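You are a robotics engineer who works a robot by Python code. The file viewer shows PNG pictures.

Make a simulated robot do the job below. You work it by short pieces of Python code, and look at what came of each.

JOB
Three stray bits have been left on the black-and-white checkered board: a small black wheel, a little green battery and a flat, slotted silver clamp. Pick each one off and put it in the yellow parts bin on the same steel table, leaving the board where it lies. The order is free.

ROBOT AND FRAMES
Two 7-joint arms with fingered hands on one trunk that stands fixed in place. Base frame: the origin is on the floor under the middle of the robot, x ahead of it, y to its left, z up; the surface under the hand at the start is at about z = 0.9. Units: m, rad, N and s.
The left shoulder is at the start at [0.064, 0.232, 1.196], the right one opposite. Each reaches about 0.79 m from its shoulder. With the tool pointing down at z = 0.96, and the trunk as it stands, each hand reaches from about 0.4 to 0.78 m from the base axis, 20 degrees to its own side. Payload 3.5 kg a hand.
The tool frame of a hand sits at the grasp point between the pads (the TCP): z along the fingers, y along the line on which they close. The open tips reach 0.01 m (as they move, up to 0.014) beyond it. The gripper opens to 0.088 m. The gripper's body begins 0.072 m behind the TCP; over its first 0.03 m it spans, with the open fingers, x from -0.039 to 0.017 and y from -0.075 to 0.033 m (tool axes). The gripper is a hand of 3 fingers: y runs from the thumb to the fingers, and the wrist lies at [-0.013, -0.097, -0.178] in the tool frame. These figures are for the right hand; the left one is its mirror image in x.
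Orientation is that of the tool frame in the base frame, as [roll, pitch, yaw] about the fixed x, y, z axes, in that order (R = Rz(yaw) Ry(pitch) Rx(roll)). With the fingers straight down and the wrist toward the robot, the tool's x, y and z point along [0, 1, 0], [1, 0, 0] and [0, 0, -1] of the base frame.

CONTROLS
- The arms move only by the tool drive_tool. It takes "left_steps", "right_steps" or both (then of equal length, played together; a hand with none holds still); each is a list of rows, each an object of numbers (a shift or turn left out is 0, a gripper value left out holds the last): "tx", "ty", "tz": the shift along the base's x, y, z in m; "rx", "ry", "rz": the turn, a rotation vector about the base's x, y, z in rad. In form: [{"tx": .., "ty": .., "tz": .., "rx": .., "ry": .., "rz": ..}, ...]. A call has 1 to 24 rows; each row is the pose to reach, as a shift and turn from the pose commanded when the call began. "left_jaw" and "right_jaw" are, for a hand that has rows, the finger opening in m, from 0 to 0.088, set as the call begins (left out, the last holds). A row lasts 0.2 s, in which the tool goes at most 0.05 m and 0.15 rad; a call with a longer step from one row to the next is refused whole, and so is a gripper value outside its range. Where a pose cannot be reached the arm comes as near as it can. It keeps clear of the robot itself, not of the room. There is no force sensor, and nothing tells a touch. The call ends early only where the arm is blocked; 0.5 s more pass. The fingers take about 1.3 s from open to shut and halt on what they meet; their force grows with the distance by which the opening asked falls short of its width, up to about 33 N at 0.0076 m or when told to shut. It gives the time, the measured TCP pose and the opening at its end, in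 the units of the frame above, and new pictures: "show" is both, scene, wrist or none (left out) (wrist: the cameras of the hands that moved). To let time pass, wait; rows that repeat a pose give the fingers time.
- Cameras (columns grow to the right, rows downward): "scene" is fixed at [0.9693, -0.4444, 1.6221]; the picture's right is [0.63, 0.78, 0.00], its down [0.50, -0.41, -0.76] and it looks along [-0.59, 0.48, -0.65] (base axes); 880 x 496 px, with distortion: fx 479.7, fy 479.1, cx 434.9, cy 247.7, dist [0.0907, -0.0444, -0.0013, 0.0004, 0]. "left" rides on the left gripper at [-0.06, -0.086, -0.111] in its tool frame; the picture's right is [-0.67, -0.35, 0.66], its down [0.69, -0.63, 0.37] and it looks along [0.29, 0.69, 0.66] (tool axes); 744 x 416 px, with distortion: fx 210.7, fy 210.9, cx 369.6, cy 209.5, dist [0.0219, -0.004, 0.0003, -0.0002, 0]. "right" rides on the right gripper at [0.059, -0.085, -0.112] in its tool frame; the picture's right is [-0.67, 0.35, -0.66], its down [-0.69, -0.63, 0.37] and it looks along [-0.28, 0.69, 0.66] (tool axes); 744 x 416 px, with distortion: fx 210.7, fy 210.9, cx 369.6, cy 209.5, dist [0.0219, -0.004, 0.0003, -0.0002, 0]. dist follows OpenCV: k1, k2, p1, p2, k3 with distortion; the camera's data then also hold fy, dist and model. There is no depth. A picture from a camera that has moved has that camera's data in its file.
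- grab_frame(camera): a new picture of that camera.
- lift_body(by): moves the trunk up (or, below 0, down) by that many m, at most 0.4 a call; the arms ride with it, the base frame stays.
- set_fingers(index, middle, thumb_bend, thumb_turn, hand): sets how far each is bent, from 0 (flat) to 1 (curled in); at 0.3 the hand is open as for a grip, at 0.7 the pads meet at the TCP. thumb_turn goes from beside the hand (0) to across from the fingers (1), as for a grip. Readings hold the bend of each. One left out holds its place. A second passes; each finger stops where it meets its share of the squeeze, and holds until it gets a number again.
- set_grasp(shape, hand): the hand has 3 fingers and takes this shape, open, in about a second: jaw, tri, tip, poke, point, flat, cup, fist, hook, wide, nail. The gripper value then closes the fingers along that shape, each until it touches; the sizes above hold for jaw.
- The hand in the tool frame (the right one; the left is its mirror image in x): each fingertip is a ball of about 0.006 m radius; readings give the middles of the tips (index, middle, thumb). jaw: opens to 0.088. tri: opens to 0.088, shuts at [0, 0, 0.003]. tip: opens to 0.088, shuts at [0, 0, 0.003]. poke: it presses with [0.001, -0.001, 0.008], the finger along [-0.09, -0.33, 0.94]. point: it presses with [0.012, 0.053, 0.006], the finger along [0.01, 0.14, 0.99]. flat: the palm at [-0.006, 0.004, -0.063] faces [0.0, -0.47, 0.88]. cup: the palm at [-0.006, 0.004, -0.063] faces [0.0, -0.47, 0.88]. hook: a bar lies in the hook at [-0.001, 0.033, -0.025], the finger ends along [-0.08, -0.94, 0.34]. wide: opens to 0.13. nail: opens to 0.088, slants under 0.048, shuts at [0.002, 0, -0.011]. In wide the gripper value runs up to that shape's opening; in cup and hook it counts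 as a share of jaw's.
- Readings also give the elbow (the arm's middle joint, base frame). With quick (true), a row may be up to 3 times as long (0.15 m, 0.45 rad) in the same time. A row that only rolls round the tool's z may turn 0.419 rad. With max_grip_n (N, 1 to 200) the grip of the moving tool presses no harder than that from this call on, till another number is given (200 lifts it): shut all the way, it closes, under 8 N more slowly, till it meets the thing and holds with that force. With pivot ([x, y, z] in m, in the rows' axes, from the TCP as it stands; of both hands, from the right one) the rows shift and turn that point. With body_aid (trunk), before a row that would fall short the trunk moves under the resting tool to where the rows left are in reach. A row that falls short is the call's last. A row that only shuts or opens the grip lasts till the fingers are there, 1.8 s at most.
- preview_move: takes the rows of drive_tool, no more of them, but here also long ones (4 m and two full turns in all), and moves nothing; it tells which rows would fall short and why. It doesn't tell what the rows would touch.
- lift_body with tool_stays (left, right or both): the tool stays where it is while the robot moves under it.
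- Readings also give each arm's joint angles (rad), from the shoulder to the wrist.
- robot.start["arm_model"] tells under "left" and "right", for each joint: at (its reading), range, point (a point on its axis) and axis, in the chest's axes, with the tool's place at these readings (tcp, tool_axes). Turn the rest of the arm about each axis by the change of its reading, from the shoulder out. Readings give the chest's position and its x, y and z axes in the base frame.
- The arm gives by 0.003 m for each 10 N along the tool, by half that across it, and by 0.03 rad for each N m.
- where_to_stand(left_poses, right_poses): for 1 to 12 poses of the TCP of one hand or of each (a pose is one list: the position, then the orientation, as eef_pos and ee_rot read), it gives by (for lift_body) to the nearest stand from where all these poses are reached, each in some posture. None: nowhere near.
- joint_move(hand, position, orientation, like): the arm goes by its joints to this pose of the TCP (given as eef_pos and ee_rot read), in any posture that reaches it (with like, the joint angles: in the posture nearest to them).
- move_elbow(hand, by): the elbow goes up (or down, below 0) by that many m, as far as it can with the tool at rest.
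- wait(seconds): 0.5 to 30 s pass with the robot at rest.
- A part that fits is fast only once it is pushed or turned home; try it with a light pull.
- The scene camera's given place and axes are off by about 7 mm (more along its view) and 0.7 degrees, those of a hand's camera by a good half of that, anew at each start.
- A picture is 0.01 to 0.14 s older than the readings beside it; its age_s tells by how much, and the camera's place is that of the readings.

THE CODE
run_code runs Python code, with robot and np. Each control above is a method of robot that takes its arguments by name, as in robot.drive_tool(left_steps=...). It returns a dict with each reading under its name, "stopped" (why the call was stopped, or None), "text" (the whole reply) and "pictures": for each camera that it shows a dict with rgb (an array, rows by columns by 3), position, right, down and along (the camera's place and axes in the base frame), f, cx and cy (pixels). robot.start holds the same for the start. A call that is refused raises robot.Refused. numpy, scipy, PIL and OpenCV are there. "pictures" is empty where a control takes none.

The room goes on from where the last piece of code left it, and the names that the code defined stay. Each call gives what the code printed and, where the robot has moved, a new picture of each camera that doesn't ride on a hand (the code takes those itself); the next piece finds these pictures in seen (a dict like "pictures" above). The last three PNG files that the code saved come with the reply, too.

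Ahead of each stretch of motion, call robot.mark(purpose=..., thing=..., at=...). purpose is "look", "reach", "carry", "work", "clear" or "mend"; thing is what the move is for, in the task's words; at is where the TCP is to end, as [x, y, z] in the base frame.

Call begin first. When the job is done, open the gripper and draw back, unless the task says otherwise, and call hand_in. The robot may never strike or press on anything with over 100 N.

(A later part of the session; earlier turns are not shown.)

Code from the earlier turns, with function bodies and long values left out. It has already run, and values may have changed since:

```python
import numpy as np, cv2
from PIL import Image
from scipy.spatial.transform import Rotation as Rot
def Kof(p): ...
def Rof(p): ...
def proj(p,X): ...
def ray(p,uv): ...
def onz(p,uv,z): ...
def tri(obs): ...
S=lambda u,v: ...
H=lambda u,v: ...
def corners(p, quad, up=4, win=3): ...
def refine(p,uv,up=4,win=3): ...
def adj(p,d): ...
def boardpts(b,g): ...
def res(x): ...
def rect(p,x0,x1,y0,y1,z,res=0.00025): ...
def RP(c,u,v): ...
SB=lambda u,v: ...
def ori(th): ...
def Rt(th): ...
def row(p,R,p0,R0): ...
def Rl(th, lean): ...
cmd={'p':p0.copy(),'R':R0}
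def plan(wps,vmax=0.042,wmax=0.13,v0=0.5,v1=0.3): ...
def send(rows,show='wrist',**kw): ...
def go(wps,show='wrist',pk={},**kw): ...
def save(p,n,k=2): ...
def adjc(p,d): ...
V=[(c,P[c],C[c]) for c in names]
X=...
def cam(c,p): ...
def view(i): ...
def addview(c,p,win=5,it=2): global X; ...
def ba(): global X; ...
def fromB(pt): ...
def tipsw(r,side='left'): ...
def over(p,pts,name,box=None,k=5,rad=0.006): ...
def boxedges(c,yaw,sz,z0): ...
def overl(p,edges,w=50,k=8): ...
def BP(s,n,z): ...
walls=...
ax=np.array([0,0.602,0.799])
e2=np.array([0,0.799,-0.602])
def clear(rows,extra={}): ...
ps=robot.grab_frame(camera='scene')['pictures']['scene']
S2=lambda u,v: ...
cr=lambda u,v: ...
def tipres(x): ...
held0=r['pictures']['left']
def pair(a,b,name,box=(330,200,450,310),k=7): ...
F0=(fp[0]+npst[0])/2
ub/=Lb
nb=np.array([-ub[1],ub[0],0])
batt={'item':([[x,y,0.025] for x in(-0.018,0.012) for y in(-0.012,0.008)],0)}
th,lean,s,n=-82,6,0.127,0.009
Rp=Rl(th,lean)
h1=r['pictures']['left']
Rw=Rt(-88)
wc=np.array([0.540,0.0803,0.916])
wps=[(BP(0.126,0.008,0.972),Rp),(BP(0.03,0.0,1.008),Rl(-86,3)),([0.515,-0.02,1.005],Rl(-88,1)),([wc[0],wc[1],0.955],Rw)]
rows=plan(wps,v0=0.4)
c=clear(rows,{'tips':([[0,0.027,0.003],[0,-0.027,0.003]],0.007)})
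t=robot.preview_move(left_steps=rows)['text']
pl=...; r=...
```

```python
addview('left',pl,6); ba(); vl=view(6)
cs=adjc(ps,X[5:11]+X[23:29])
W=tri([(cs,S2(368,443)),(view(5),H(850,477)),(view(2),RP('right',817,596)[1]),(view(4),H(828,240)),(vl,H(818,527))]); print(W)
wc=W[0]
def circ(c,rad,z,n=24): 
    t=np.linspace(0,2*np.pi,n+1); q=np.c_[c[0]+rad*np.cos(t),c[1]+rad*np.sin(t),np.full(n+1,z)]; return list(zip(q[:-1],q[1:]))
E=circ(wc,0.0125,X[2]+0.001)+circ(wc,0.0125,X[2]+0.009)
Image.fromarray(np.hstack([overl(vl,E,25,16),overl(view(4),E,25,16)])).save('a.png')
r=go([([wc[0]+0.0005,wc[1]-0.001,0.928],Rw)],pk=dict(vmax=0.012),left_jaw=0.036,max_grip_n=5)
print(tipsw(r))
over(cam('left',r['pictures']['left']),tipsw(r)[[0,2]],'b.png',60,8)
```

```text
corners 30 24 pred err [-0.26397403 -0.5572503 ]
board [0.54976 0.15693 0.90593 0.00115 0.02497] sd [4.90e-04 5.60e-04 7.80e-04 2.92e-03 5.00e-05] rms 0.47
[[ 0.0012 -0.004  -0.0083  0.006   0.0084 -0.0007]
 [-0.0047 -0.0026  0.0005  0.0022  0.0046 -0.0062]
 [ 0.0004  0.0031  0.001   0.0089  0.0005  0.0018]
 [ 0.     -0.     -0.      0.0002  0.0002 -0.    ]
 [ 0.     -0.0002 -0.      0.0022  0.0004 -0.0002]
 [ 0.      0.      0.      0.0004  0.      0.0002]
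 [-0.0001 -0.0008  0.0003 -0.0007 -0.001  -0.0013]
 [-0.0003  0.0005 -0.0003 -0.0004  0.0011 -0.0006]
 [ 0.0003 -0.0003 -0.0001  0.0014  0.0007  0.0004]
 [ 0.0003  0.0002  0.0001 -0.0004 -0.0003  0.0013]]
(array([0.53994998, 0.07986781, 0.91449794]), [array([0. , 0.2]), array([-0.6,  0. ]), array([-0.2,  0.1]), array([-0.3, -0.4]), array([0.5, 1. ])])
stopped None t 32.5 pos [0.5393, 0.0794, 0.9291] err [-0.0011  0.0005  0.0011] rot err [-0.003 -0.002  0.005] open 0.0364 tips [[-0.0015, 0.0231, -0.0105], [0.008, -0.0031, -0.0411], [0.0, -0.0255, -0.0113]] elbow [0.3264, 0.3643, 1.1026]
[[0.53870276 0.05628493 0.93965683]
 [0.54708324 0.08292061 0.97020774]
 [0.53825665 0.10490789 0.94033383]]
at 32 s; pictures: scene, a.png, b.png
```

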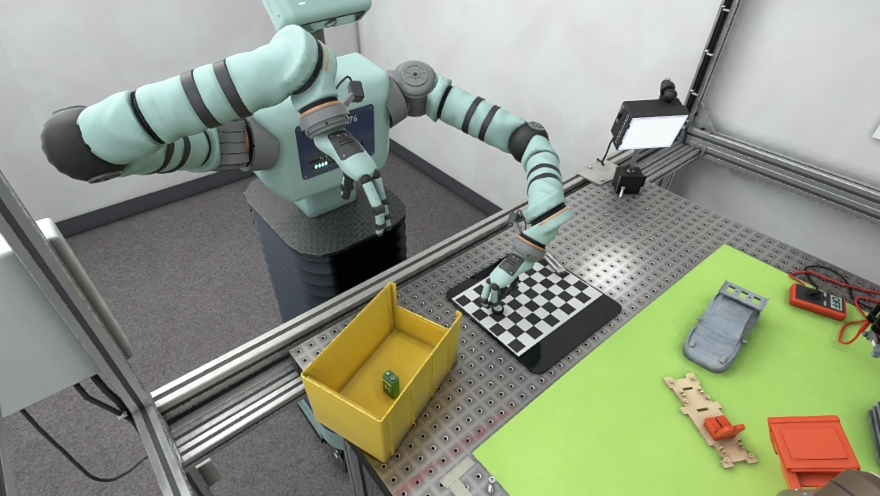

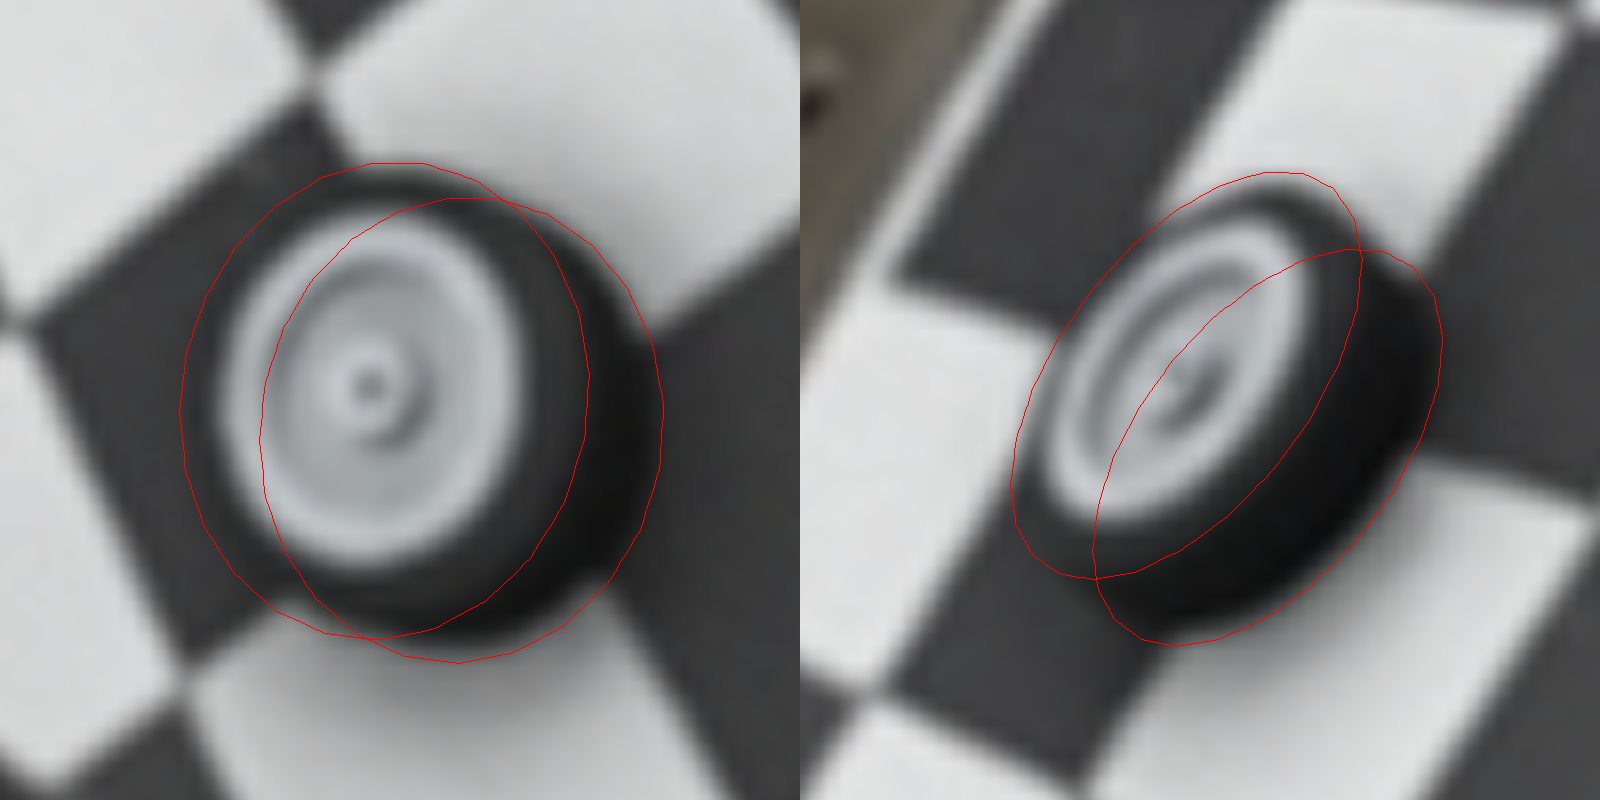

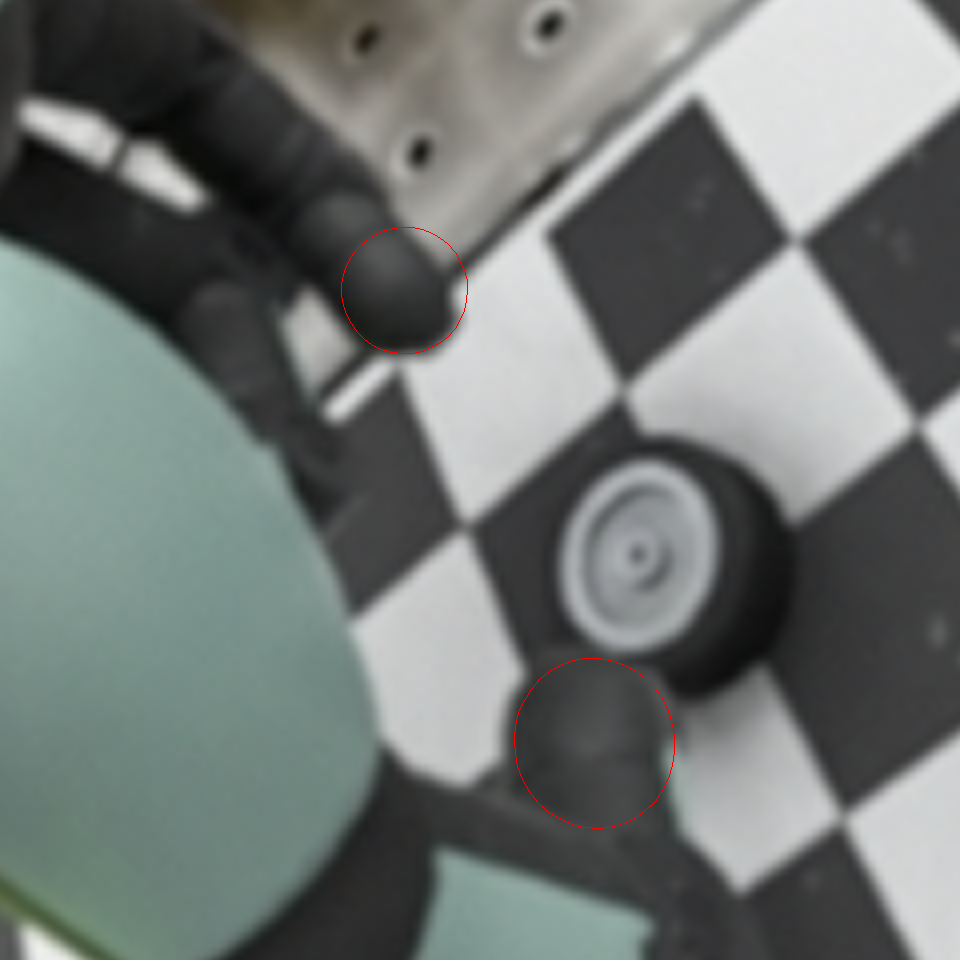

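```python
r=go([(cmd['p']+[0.0015,-0.001,-0.0285],Rw)],pk=dict(vmax=0.011,v0=0.8,v1=0.25))
print(tipsw(r))
pl=r['pictures']['left']
over(cam('left',pl),tipsw(r)[[0,2]],'a.png',60,8)
over(cam('scene',robot.grab_frame(camera='scene')['pictures']['scene']),tipsw(r)[[0,2]],'b.png',35,14)
```

```text
stopped None t 33.8 pos [0.5403, 0.0799, 0.9006] err [-0.0016  0.002   0.0011] rot err [-0.003 -0.002  0.005] open 0.0372 tips [[-0.0012, 0.0237, -0.0112], [0.0079, -0.0028, -0.0409], [0.0, -0.0255, -0.0113]] elbow [0.3263, 0.3564, 1.0865]
[[0.54002504 0.05619916 0.91185899]
 [0.54799574 0.08311635 0.94150832]
 [0.53925665 0.10540789 0.91183383]]
at 34 s; pictures: scene, a.png, b.png
```

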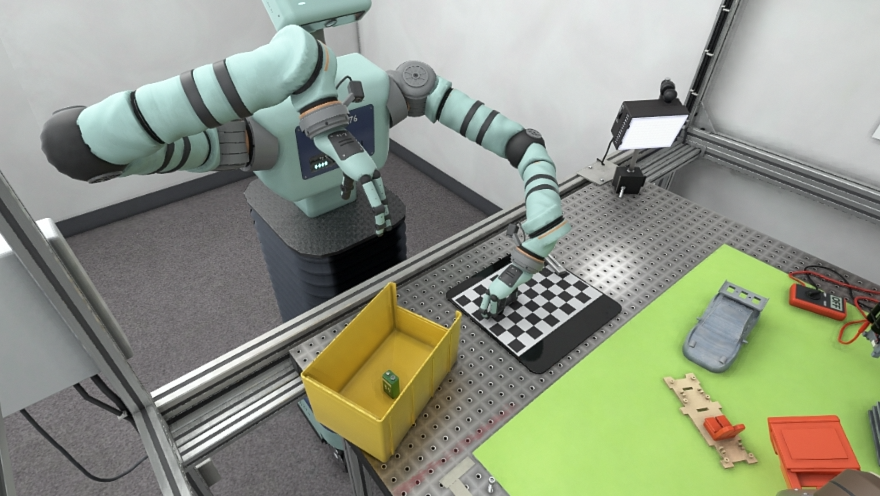

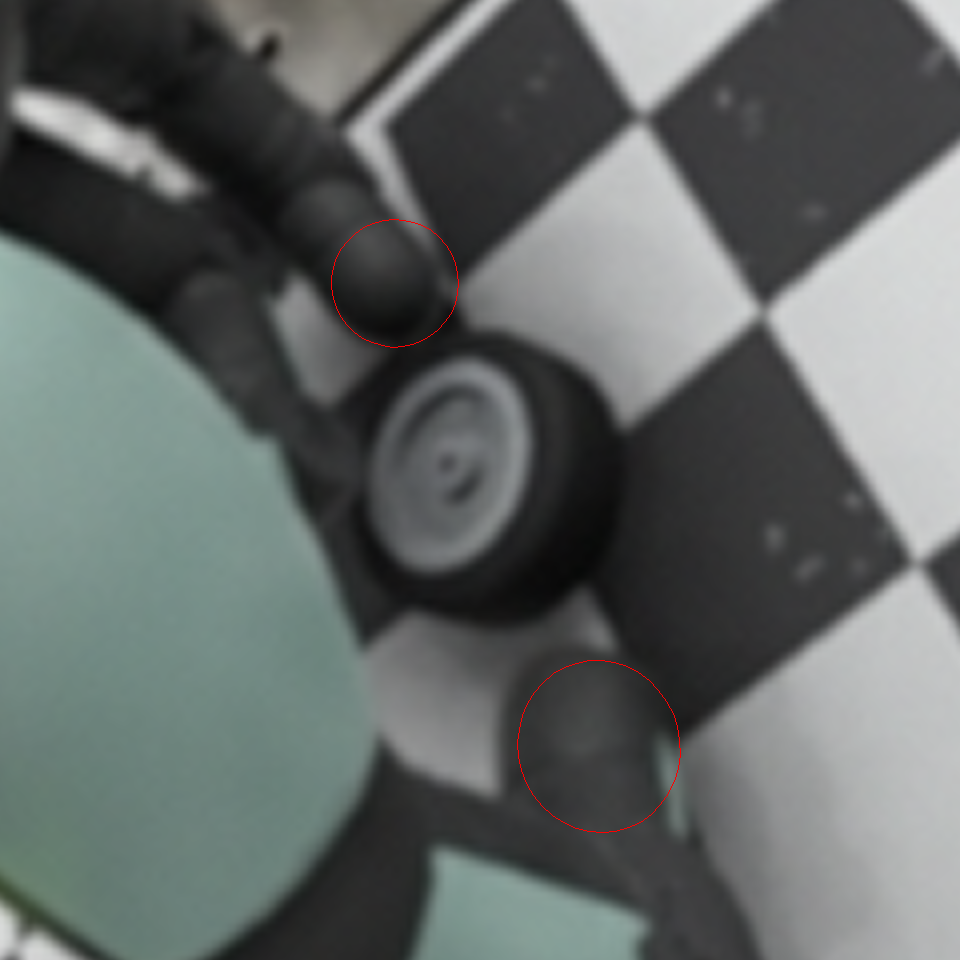

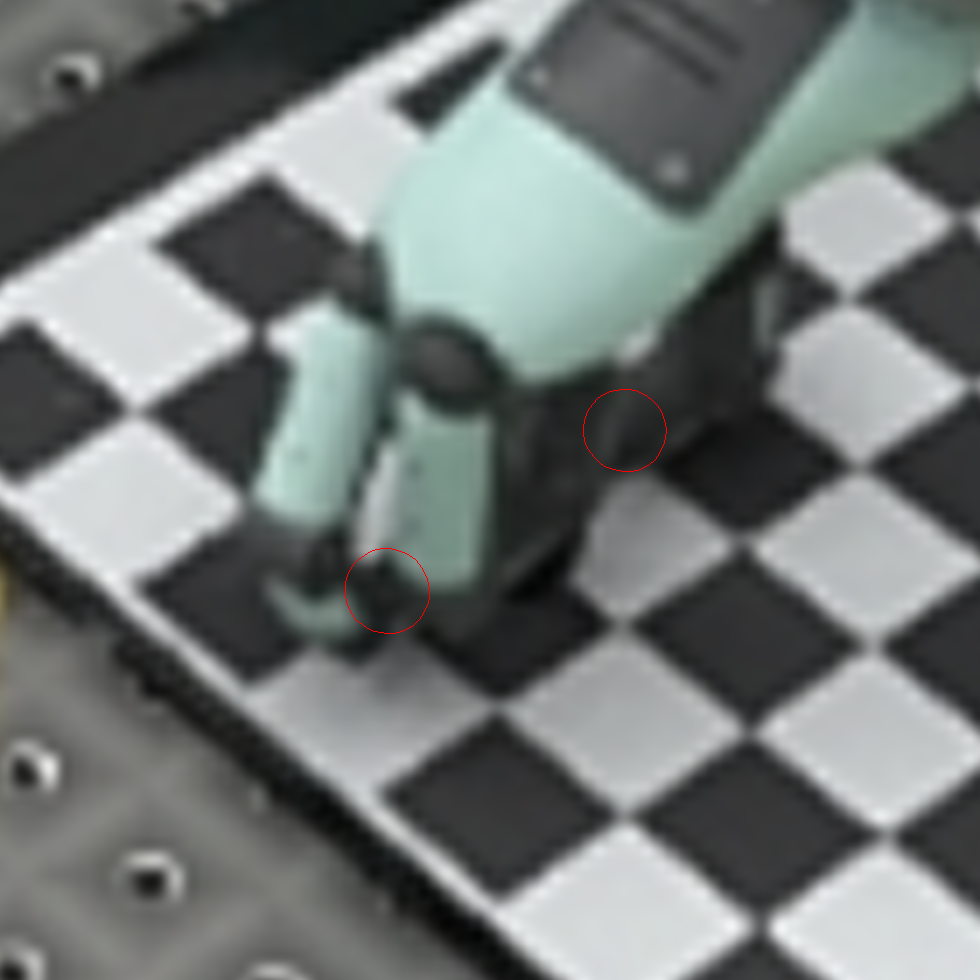

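```python
r=send([dict(tz=0.)],left_jaw=0.016,max_grip_n=5); h0=r['pictures']['left']
if 0.019<r['left_opening']<0.028:
    robot.mark(purpose='carry',thing='small black wheel',at=[float(v) for v in BP(0.085,-0.02,0.905)])
    r=send([dict(tz=z) for z in (0.008,0.016,0.024,0.034)])
pair(h0,r['pictures']['left'],'a.png')
```

```text
stopped None t 35.1 pos [0.5403, 0.08, 0.9007] err [-0.0016  0.0021  0.0012] rot err [-0.003 -0.002  0.006] open 0.0221 tips [[-0.0016, 0.0155, -0.0113], [0.0076, -0.0028, -0.045], [-0.001, -0.0182, -0.0125]] elbow [0.3263, 0.3564, 1.0865]
stopped None t 36.3 pos [0.5403, 0.0784, 0.9352] err [-0.0016  0.0005  0.0017] rot err [-0.002 -0.004  0.006] open 0.0193 tips [[-0.002, 0.0145, -0.0104], [0.008, -0.003, -0.049], [-0.0008, -0.0178, -0.0113]] elbow [0.3293, 0.3643, 1.1082]
at 36 s; pictures: scene, a.png
```

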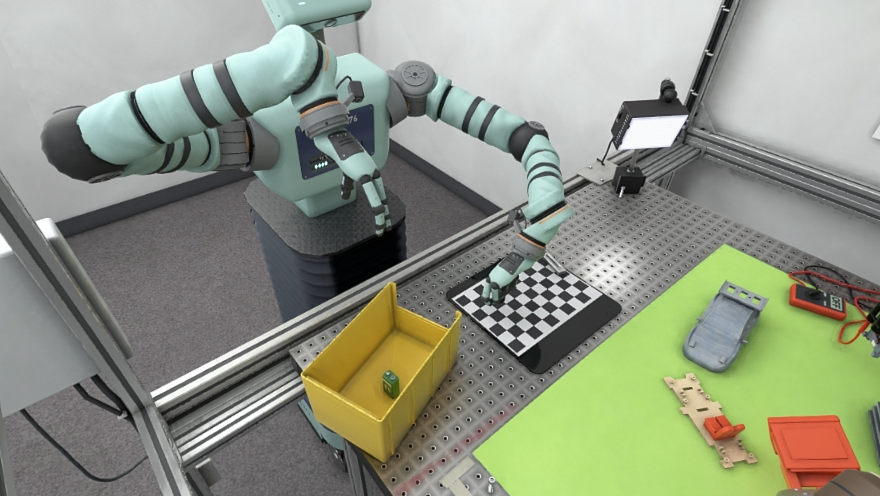

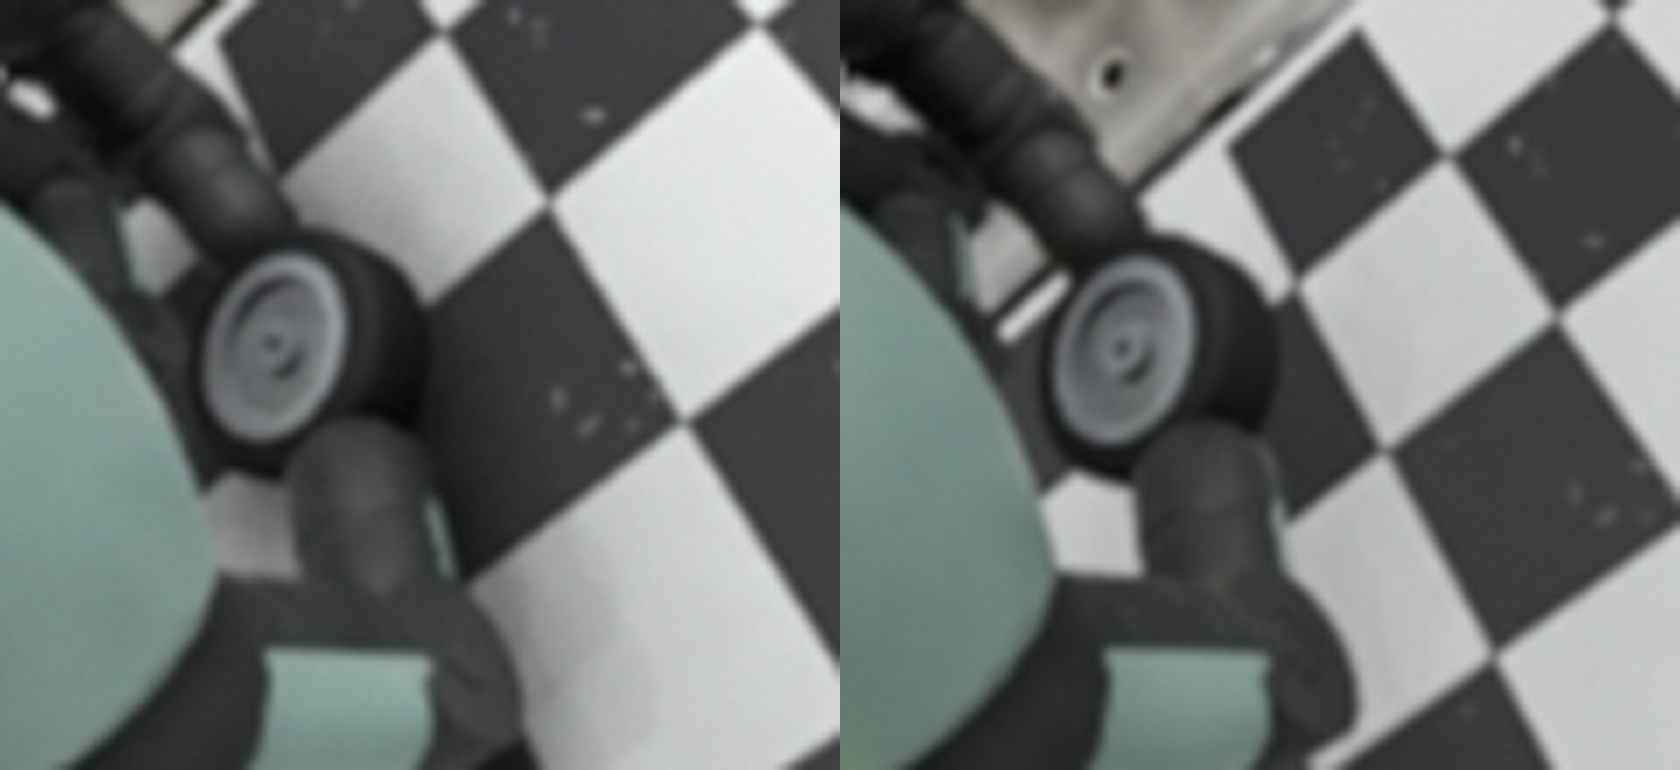

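```python
cs=cam('scene',robot.grab_frame(camera='scene')['pictures']['scene'])
print('battery top',[((q-F0)@ub,(q-F0)@nb) for q in onz(cs,[[390.5,376]],0.949)])
walls=walls[:6]+[((0.113,0.137),(-0.012,0.022),0.953)]
ring=[np.array([0.013,-0.0637,-0.134])+ax*a+rr*(np.cos(t)*np.array([1,0,0])+np.sin(t)*e2) for a,rr in ((0,0.036),(0.02,0.036),(0.032,0.03)) for t in np.linspace(0,2*np.pi,16,endpoint=False)]
model={'cam':([[-0.06,-0.086,-0.111],[-0.066,-0.1,-0.125]],0.014),'flange':(ring,0.002),'wrist':([[0.013,-0.097,-0.178]],0.055),
'body':([[-0.017,-0.06,-0.072],[-0.017,0.033,-0.072],[0.028,0.033,-0.072],[0.028,-0.05,-0.072],[0.039,-0.05,-0.095],[0.013,-0.075,-0.09],[0,-0.06,-0.06]],0.0),
'fing':([[0,0.024,-0.011],[0,0.038,-0.018],[-0.005,0.042,-0.04],[0.014,0.03,-0.03],[0.016,0.03,-0.05],[0.01,0.01,-0.03]],0.008),'thumb':([[0,-0.026,-0.011],[0,-0.042,-0.02],[0,-0.047,-0.045]],0.011)}
def pclear(p,R,extra={}):
    out={}
    for k,(pts,rad) in {**model,**extra}.items():
        Wp=p+R.apply(np.array(pts,float)); s=(Wp-F0)@ub; n=(Wp-F0)@nb
        out[k]=round(float(min(np.sqrt(np.maximum(0,np.maximum(s0-s,s-s1))**2+np.maximum(0,np.maximum(n0-n,n-n1))**2+np.maximum(0,Wp[:,2]-h)**2).min()-rad for (s0,s1),(n0,n1),h in walls)),3)
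    return out
def Rx(th,lean,tilt): return Rl(th,lean)*Rot.from_rotvec([np.radians(tilt),0,0])
print(Rx(-90,0,10).apply([0,-0.097,-0.178]),Rx(-90,0,0).apply([0,-0.097,-0.178]))
for tilt in (0,10,18):
  for s in (0.045,0.06,0.075,0.09,0.105):
    best=[]
    for th in range(-125,-60,5):
        for n in np.arange(-0.04,0.031,0.005):
            R=Rx(th,0,tilt); p=BP(s,n,0.9155+0.0001*tilt*2)-R.apply([0,0,-0.011])
            c=pclear(p,R); best.append((min(c.values()),th,round(n,3),c))
    best.sort(key=lambda a:-a[0]); print(tilt,s,best[0])
```

```text
battery top [(np.float64(0.12312376436269042), np.float64(0.010512927876876101))]
[0.         0.06461698 0.19213965] [0.    0.097 0.178]
0 0.045 (-0.002, -125, np.float64(-0.02), {'cam': 0.049, 'flange': -0.002, 'wrist': 0.003, 'body': 0.003, 'fing': 0.001, 'thumb': -0.001})
0 0.06 (0.003, -105, np.float64(-0.025), {'cam': 0.037, 'flange': 0.006, 'wrist': 0.006, 'body': 0.003, 'fing': 0.005, 'thumb': 0.003})
0 0.075 (0.007, -100, np.float64(-0.025), {'cam': 0.02, 'flange': 0.013, 'wrist': 0.008, 'body': 0.009, 'fing': 0.007, 'thumb': 0.015})
0 0.09 (0.005, -105, np.float64(-0.025), {'cam': 0.02, 'flange': 0.009, 'wrist': 0.007, 'body': 0.008, 'fing': 0.005, 'thumb': 0.033})
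0 0.105 (0.004, -75, np.float64(-0.04), {'cam': 0.004, 'flange': 0.006, 'wrist': 0.016, 'body': 0.006, 'fing': 0.007, 'thumb': 0.017})
10 0.045 (0.003, -125, np.float64(-0.01), {'cam': 0.046, 'flange': 0.007, 'wrist': 0.021, 'body': 0.01, 'fing': 0.007, 'thumb': 0.003})
10 0.06 (0.009, -110, np.float64(-0.015), {'cam': 0.034, 'flange': 0.014, 'wrist': 0.023, 'body': 0.01, 'fing': 0.009, 'thumb': 0.01})
10 0.075 (0.007, -125, np.float64(-0.01), {'cam': 0.034, 'flange': 0.007, 'wrist': 0.021, 'body': 0.011, 'fing': 0.007, 'thumb': 0.032})
10 0.09 (0.005, -75, np.float64(-0.04), {'cam': 0.007, 'flange': 0.008, 'wrist': 0.03, 'body': 0.005, 'fing': 0.007, 'thumb': 0.017})
10 0.105 (0.005, -75, np.float64(-0.04), {'cam': 0.007, 'flange': 0.008, 'wrist': 0.032, 'body': 0.005, 'fing': 0.008, 'thumb': 0.017})
18 0.045 (0.005, -125, np.float64(-0.01), {'cam': 0.05, 'flange': 0.02, 'wrist': 0.036, 'body': 0.005, 'fing': 0.005, 'thumb': 0.005})
18 0.06 (0.012, -120, np.float64(-0.005), {'cam': 0.043, 'flange': 0.014, 'wrist': 0.035, 'body': 0.012, 'fing': 0.012, 'thumb': 0.017})
18 0.075 (0.007, -125, np.float64(-0.005), {'cam': 0.044, 'flange': 0.015, 'wrist': 0.034, 'body': 0.01, 'fing': 0.007, 'thumb': 0.03})
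18 0.09 (0.006, -80, np.float64(-0.035), {'cam': 0.006, 'flange': 0.014, 'wrist': 0.043, 'body': 0.006, 'fing': 0.006, 'thumb': 0.024})
18 0.105 (0.006, -80, np.float64(-0.035), {'cam': 0.006, 'flange': 0.014, 'wrist': 0.043, 'body': 0.006, 'fing': 0.008, 'thumb': 0.024})
at 36 s; pictures: none, as the robot has not moved
```

```python
res_=[]
for s,n in [(0.06,0.03),(0.07,0.03),(0.06,0.04),(0.07,0.04),(0.05,0.035),(0.05,0.02),(0.06,0.02),(0.045,0.01),(0.1,-0.035),(0.12,-0.035),(0.14,-0.035),(0.09,-0.035)]:
    best=[]
    for th in range(-130,-30,10):
        for lean in (-15,-8,0,8,15,20):
            for tilt in (0,8,15,22):
                if np.hypot(lean,tilt)>24: continue
                R=Rx(th,lean,tilt); p=BP(s,n,0.918)-R.apply([0,0,-0.011])
                c=pclear(p,R); best.append((min(c.values())-0.0001*np.hypot(lean,tilt),th,lean,tilt,c))
    best.sort(key=lambda a:-a[0]); print(s,n,best[0][1:])
```

```text
0.06 0.03 (-100, 15, 15, {'cam': 0.035, 'flange': 0.006, 'wrist': 0.029, 'body': 0.01, 'fing': 0.007, 'thumb': 0.003})
0.07 0.03 (-100, 20, 8, {'cam': 0.032, 'flange': 0.002, 'wrist': 0.021, 'body': 0.007, 'fing': 0.002, 'thumb': 0.008})
0.06 0.04 (-90, 15, 15, {'cam': 0.025, 'flange': 0.002, 'wrist': 0.03, 'body': 0.004, 'fing': 0.003, 'thumb': 0.003})
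0.07 0.04 (-70, 8, 22, {'cam': 0.017, 'flange': 0.001, 'wrist': 0.039, 'body': 0.001, 'fing': 0.003, 'thumb': 0.015})
0.05 0.035 (-100, -8, 22, {'cam': 0.032, 'flange': -0.001, 'wrist': 0.027, 'body': 0.004, 'fing': 0.011, 'thumb': -0.001})
0.05 0.02 (-130, 8, 22, {'cam': 0.038, 'flange': 0.007, 'wrist': 0.035, 'body': 0.012, 'fing': 0.023, 'thumb': 0.006})
0.06 0.02 (-120, 8, 22, {'cam': 0.045, 'flange': 0.009, 'wrist': 0.037, 'body': 0.013, 'fing': 0.008, 'thumb': 0.01})
0.045 0.01 (-130, 0, 22, {'cam': 0.037, 'flange': 0.007, 'wrist': 0.034, 'body': 0.015, 'fing': 0.022, 'thumb': 0.008})
0.1 -0.035 (-90, -15, 15, {'cam': 0.021, 'flange': 0.013, 'wrist': 0.021, 'body': 0.011, 'fing': 0.006, 'thumb': 0.027})
0.12 -0.035 (-70, 0, 0, {'cam': 0.007, 'flange': 0.006, 'wrist': 0.018, 'body': 0.014, 'fing': 0.005, 'thumb': 0.019})
0.14 -0.035 (-70, 0, 22, {'cam': 0.014, 'flange': 0.012, 'wrist': 0.041, 'body': 0.014, 'fing': 0.015, 'thumb': 0.012})
0.09 -0.035 (-90, -15, 15, {'cam': 0.021, 'flange': 0.013, 'wrist': 0.021, 'body': 0.011, 'fing': 0.006, 'thumb': 0.03})
at 36 s; pictures: none, as the robot has not moved
```

```python
item={'item':([[0,0,-0.011]],0.013)}
for s,n,th,lean,tilt,z in [(0.06,0.015,-110,8,18,0.919),(0.06,0.012,-105,8,15,0.920),(0.062,0.018,-105,12,18,0.919),(0.06,0.018,-115,10,20,0.918),(0.058,0.015,-115,8,20,0.918)]:
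    R=Rx(th,lean,tilt); p=BP(s,n,z)-R.apply([0,0,-0.011])
    wps=[([0.528,0.03,0.985],Rx(-92,2,4)),(BP(0.005,0.005,0.998),Rx((th*2-90)/3,lean*.7,tilt*.7)),(p+[0,0,0.05]-ub*0.003,R),(p,R)]
    rows=plan(wps,vmax=0.034,wmax=0.12,v0=0.45,v1=0.25); print(s,n,th,lean,tilt,len(rows),clear(rows,item),robot.preview_move(left_steps=rows)['text'].split('\n')[0][:120])
```

```text
0.06 0.015 -110 8 18 12 {'cam': 0.039, 'flange': 0.01, 'wrist': 0.034, 'body': 0.017, 'fing': 0.006, 'thumb': 0.009, 'item': 0.022, 'wrist-to-right tips': np.float64(0.107)} every row is in reach
0.06 0.012 -105 8 15 12 {'cam': 0.034, 'flange': 0.01, 'wrist': 0.032, 'body': 0.016, 'fing': 0.006, 'thumb': 0.007, 'item': 0.022, 'wrist-to-right tips': np.float64(0.113)} every row is in reach
0.062 0.018 -105 12 18 12 {'cam': 0.029, 'flange': 0.014, 'wrist': 0.036, 'body': 0.017, 'fing': 0.004, 'thumb': 0.009, 'item': 0.023, 'wrist-to-right tips': np.float64(0.108)} every row is in reach
0.06 0.018 -115 10 20 12 {'cam': 0.044, 'flange': 0.011, 'wrist': 0.035, 'body': 0.015, 'fing': 0.008, 'thumb': 0.011, 'item': 0.022, 'wrist-to-right tips': np.float64(0.104)} every row is in reach
0.058 0.015 -115 8 20 12 {'cam': 0.043, 'flange': 0.011, 'wrist': 0.036, 'body': 0.015, 'fing': 0.009, 'thumb': 0.01, 'item': 0.022, 'wrist-to-right tips': np.float64(0.103)} every row is in reach
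at 36 s; pictures: scene
```

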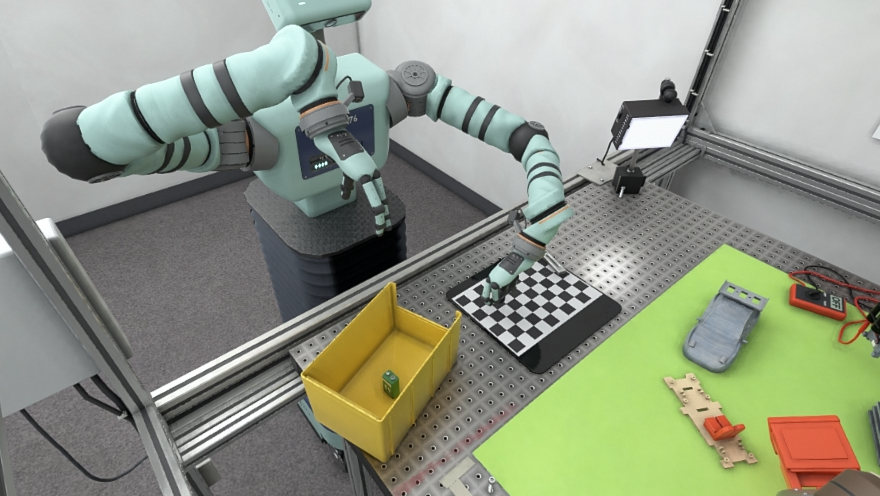

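```python
s,n,th,lean,tilt,z=0.058,0.015,-115,8,20,0.920
Rq=Rx(th,lean,tilt); pq=BP(s,n,z)-Rq.apply([0,0,-0.011]); Rmid=Rx((th*2-90)/3,lean*.7,tilt*.7)
wps=[([0.528,0.03,0.985],Rx(-92,2,4)),(BP(0.005,0.005,0.998),Rmid),(pq+[0,0,0.05]-ub*0.003,Rq),(pq,Rq)]
rows=plan(wps,vmax=0.032,wmax=0.12,v0=0.45,v1=0.25); print(len(rows),clear(rows,item))
robot.mark(purpose='carry',thing='small black wheel',at=[float(v) for v in pq])
h0=r['pictures']['left']
r=send(rows)
pair(h0,r['pictures']['left'],'a.png'); save(r['pictures']['left'],'b.png')
```

```text
12 {'cam': 0.044, 'flange': 0.012, 'wrist': 0.038, 'body': 0.017, 'fing': 0.009, 'thumb': 0.01, 'item': 0.022, 'wrist-to-right tips': np.float64(0.102)}
stopped None t 39.2 pos [0.5396, -0.1305, 0.9103] err [-0.0031 -0.0008  0.0005] rot err [-0.001 -0.002 -0.003] open 0.0193 tips [[-0.002, 0.0145, -0.0104], [0.008, -0.003, -0.049], [-0.0008, -0.0178, -0.0113]] elbow [0.3396, 0.112, 1.145]
at 39 s; pictures: scene, a.png, b.png
```

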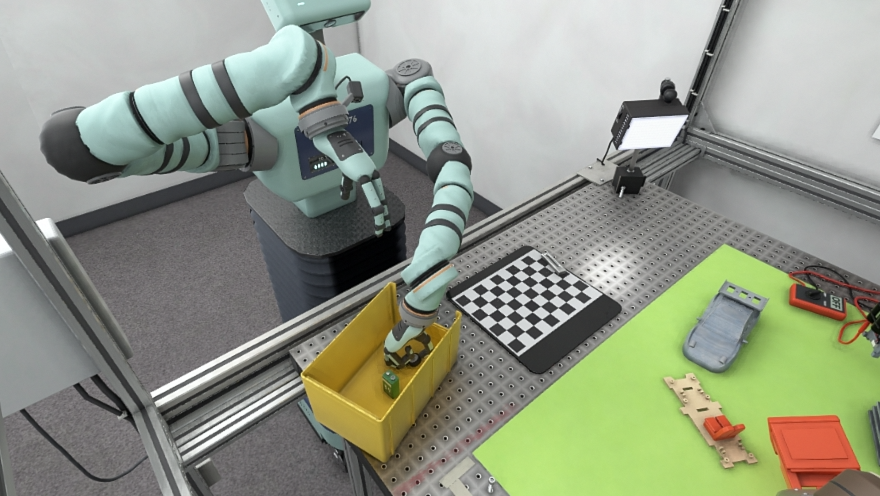

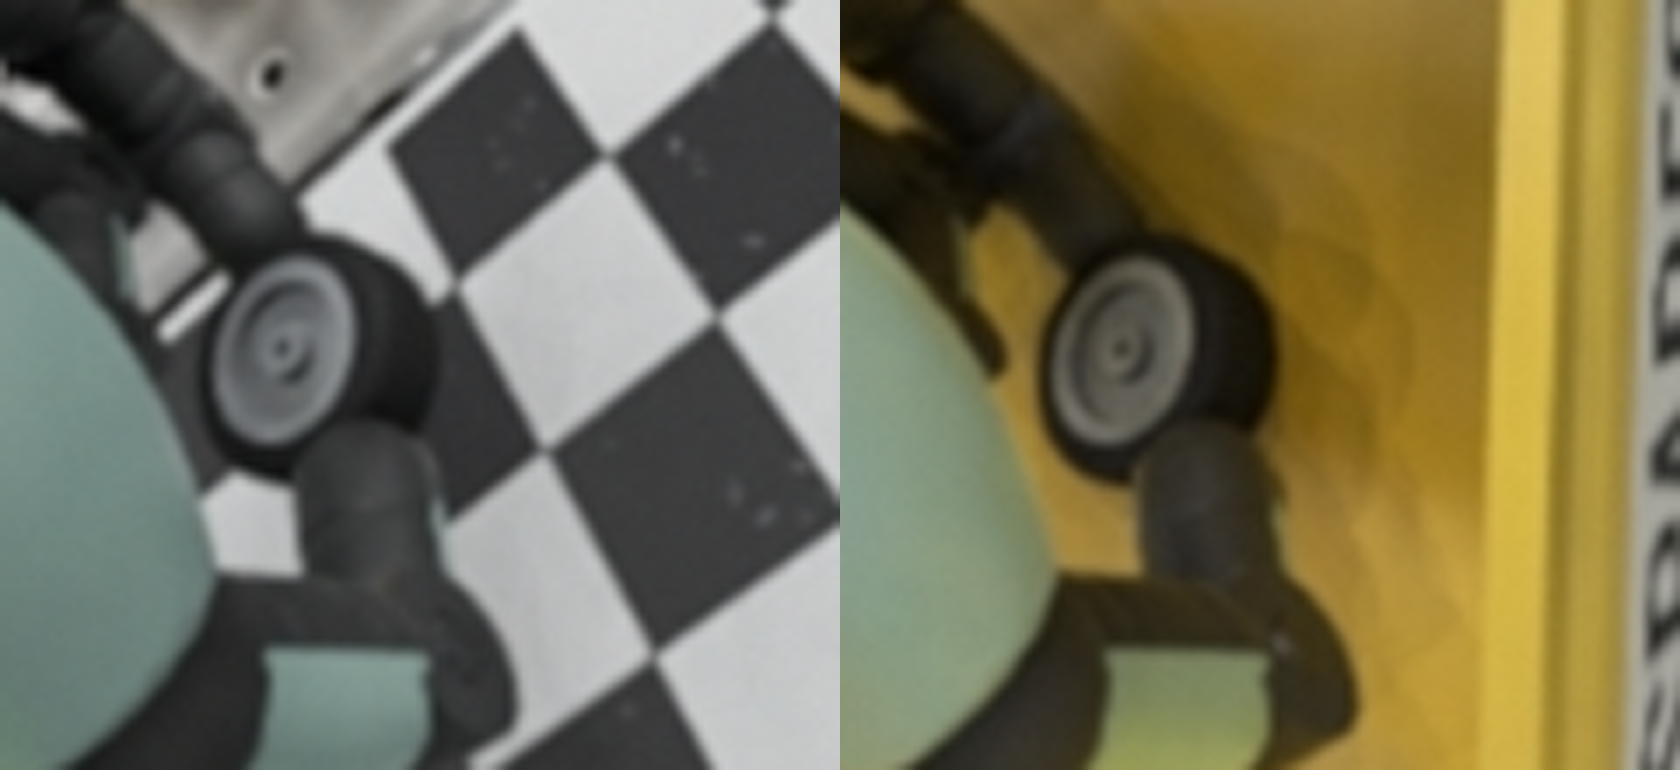

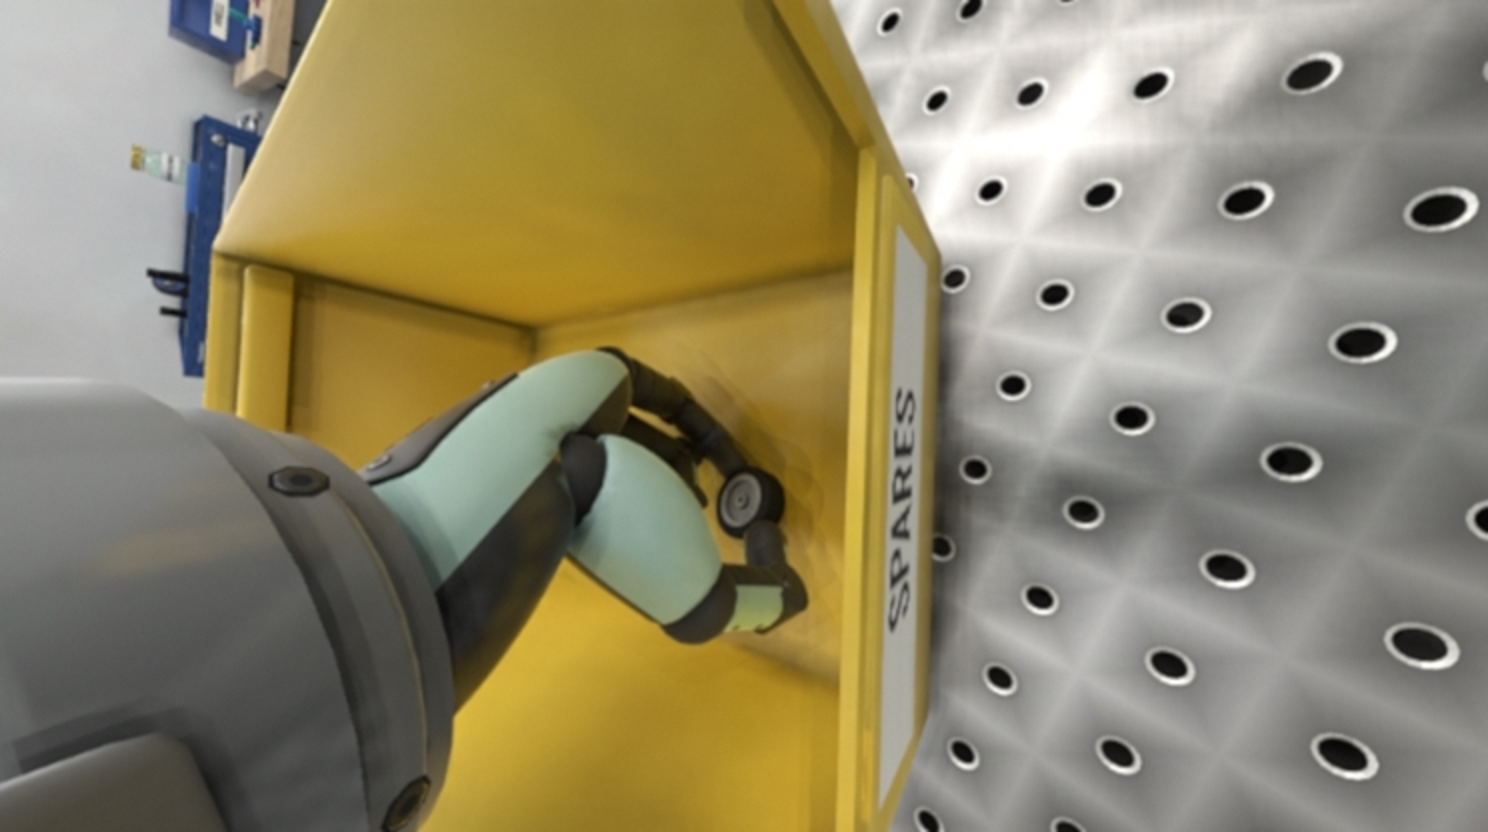

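```python
robot.mark(purpose='clear',thing='small black wheel',at=[float(v) for v in BP(0.005,0.005,0.998)])
r=send([dict(tz=0.)],left_jaw=0.033)
h0=r['pictures']['left']
cc=fromB([0.5168,0.2758,0.9145]); print(cc)
Rc=Rt(-105)
wps=[(pq+[0,0,0.055]-ub*0.003,Rq),(BP(0.005,0.005,0.998),Rx(-110,5,14)),([0.515,0.08,1.0],Rx(-106,2,5)),([cc[0],cc[1]-0.03,0.96],Rc),([cc[0],cc[1],0.93],Rc)]
rows=plan(wps,v0=0.4); c=clear(rows); t=robot.preview_move(left_steps=rows)['text']; print(len(rows),c,t)
if t.startswith('every') and min(c.values())>=0.007 and r['left_opening']>0.028:
    robot.mark(purpose='reach',thing='flat, slotted silver clamp',at=[float(cc[0]),float(cc[1]),0.901])
    r=send(rows)
pair(h0,r['pictures']['left'],'a.png'); save(r['pictures']['left'],'b.png')
```

```text
stopped None t 41.0 pos [0.5398, -0.1307, 0.9105] err [-0.0029 -0.001   0.0007] rot err [-0.001 -0.002 -0.003] open 0.0338 tips [[-0.0006, 0.0238, -0.0107], [0.0078, -0.0034, -0.0402], [-0.001, -0.0245, -0.0108]] elbow [0.3409, 0.1166, 1.1442]
[0.51853672 0.27527441 0.91492475]
14 {'cam': 0.045, 'flange': 0.014, 'wrist': 0.041, 'body': 0.02, 'fing': 0.009, 'thumb': 0.01, 'wrist-to-right tips': np.float64(0.103)} every row is in reach
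left fingertips at the last pose, as now bent (base frame): [[0.51, 0.254, 0.943], [0.525, 0.277, 0.972], [0.522, 0.3, 0.943]]
stopped None t 44.9 pos [0.516, 0.2769, 0.9315] err [-0.0025  0.0016  0.0015] rot err [-0.004 -0.001 -0.   ] open 0.0338 tips [[-0.0006, 0.0238, -0.0107], [0.0078, -0.0034, -0.0402], [-0.001, -0.0245, -0.0108]] elbow [0.2741, 0.444, 1.1269]
at 45 s; pictures: scene, a.png, b.png
```

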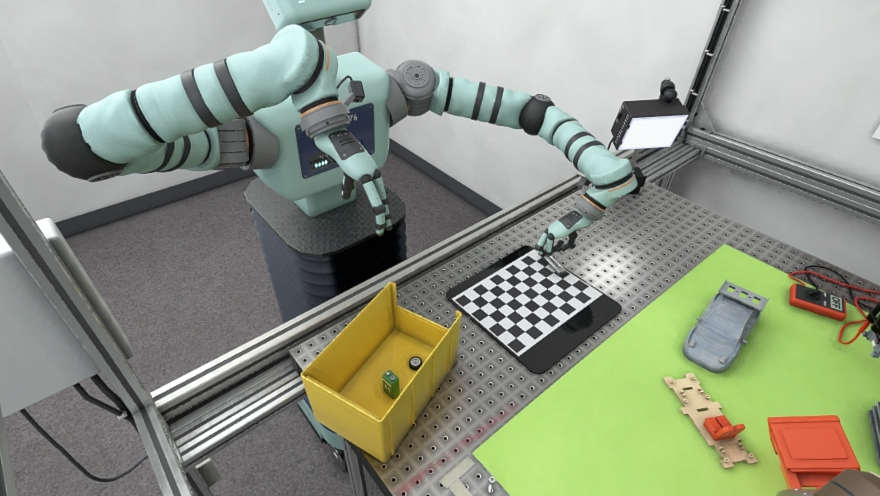

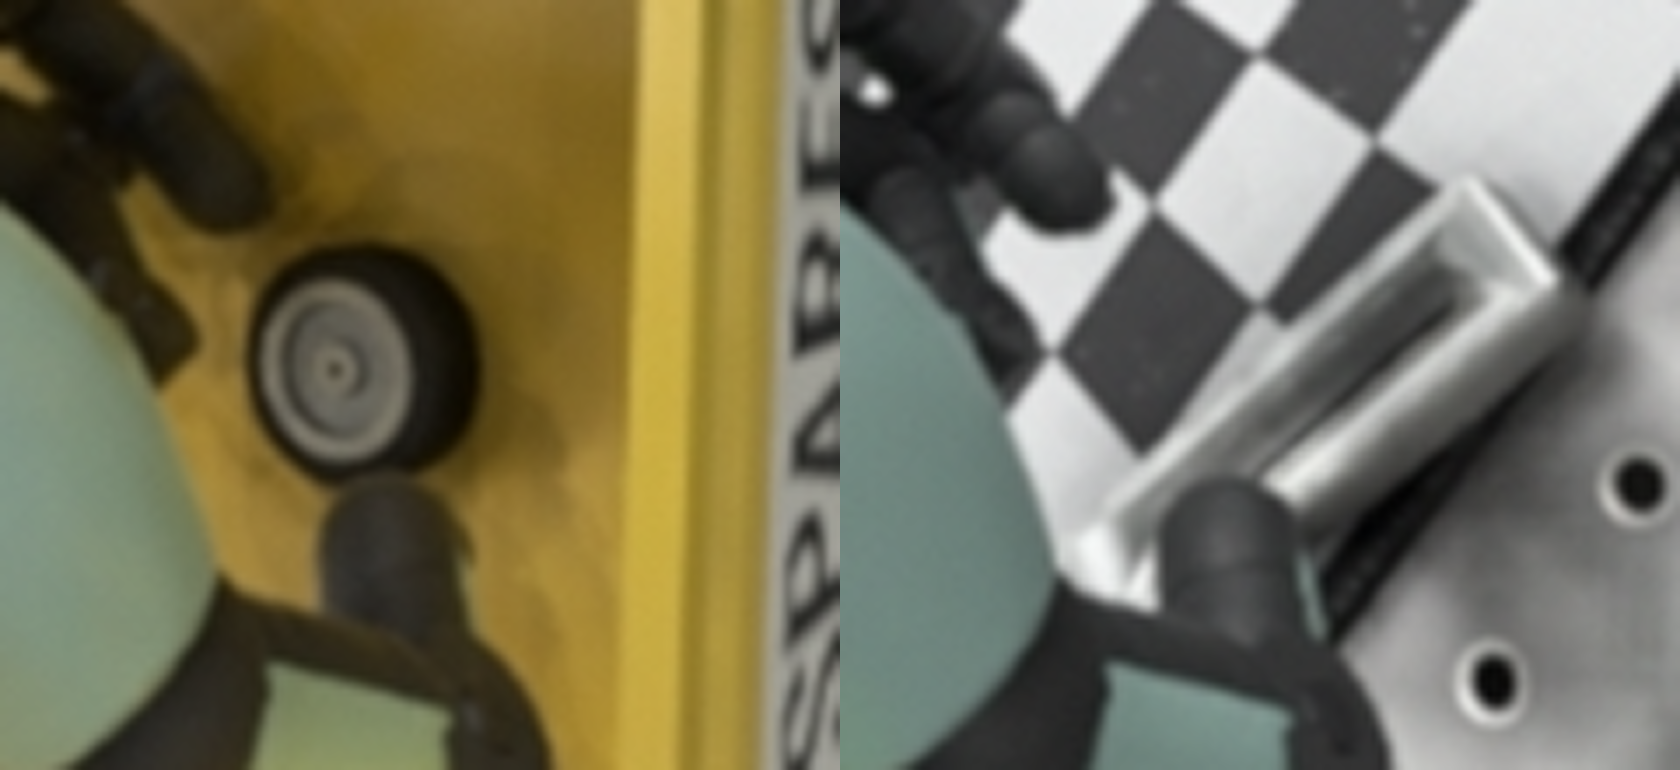

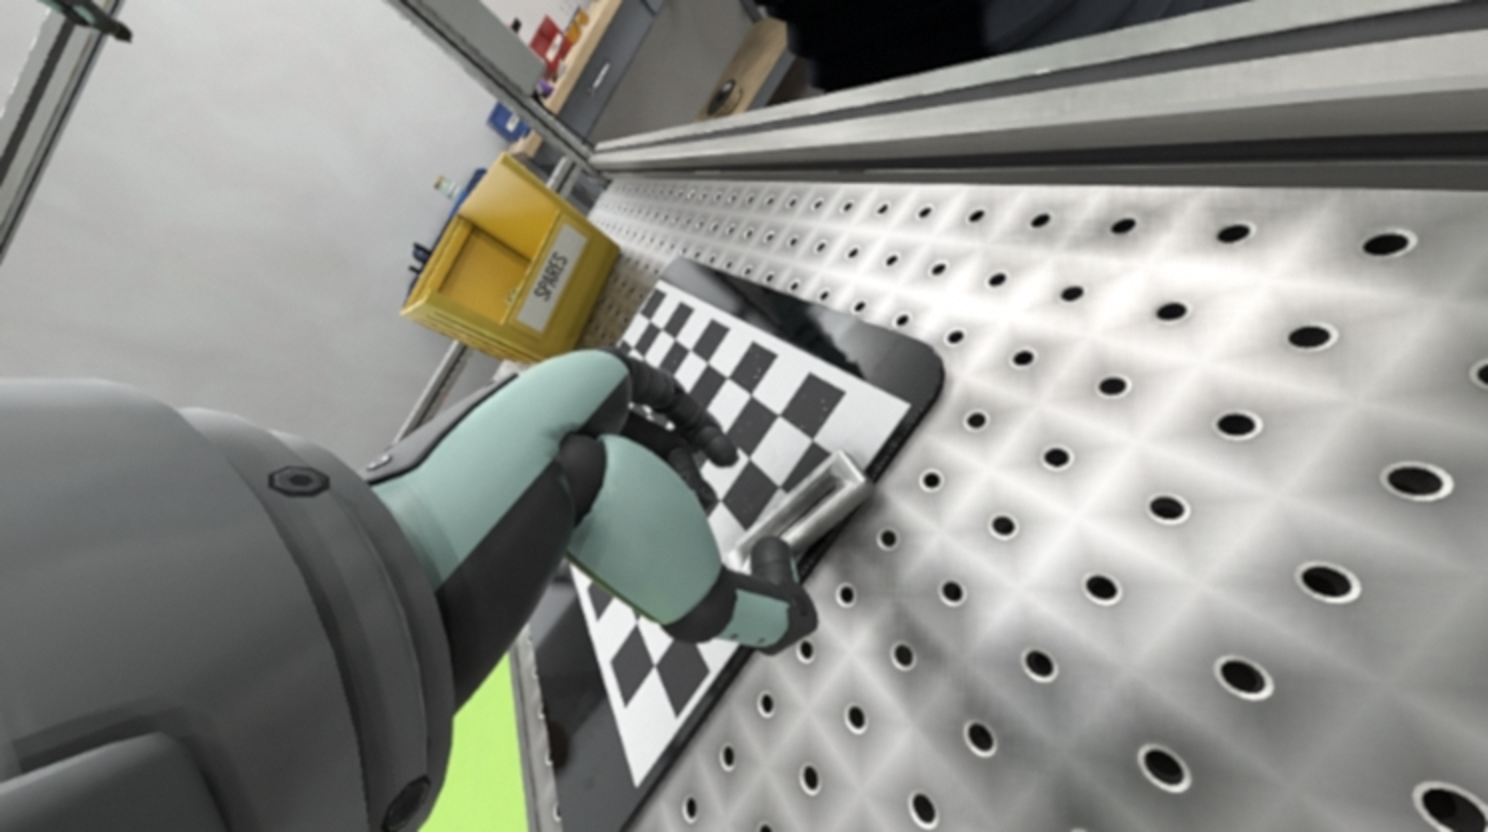

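```python
pl=r['pictures']['left']
try:
    Xk=X.copy(); addview('left',pl,4); ba(); vl=view(len(V)-1)
except Exception as e: print(e); vl=cam('left',pl)
cc=fromB([0.5168,0.2758,0.9145])
E=boxedges(cc,-15,(0.068,0.016,0.009),X[2])
Image.fromarray(np.hstack([overl(vl,E,55,8),overl(view(0),E,22,20)])).save('a.png')
Image.fromarray(np.hstack([rect(vl,0.47,0.57,0.245,0.31,X[2]+0.009,0.000125),rect(view(3),0.47,0.57,0.245,0.31,X[2]+0.009,0.000125),rect(view(0),0.47,0.57,0.245,0.31,X[2]+0.009,0.000125)])).save('b.png')
print(cc,tipsw(r))
```

```text
corners 54 36 pred err [0.0932416  0.05783597]
board [0.54978 0.15692 0.9058  0.00135 0.02498] sd [4.10e-04 5.30e-04 6.90e-04 2.26e-03 4.00e-05] rms 0.46
[[ 0.0013 -0.0039 -0.0086  0.006   0.0083 -0.0009]
 [-0.0048 -0.0026  0.0005  0.0021  0.0049 -0.0067]
 [ 0.0004  0.0032  0.001   0.009   0.0005  0.0017]
 [ 0.     -0.     -0.      0.0002  0.0002 -0.    ]
 [ 0.     -0.0001 -0.      0.0021  0.0002  0.    ]
 [ 0.      0.      0.      0.0004  0.      0.0001]
 [-0.0001 -0.0008  0.0004 -0.0007 -0.0012 -0.0011]
 [-0.0002  0.0006 -0.0002 -0.0004  0.0008 -0.0004]
 [ 0.0004 -0.0002 -0.      0.0014  0.0006  0.0006]
 [ 0.0003  0.0002  0.0002 -0.0005 -0.0004  0.0015]
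 [-0.0002 -0.0001 -0.0002  0.      0.0006 -0.0011]]
[0.51852039 0.27530287 0.91479497] [[0.50924513 0.25411047 0.94228421]
 [0.52437421 0.27832397 0.97170305]
 [0.52136926 0.3008658  0.94220989]]
at 45 s; pictures: a.png, b.png
```

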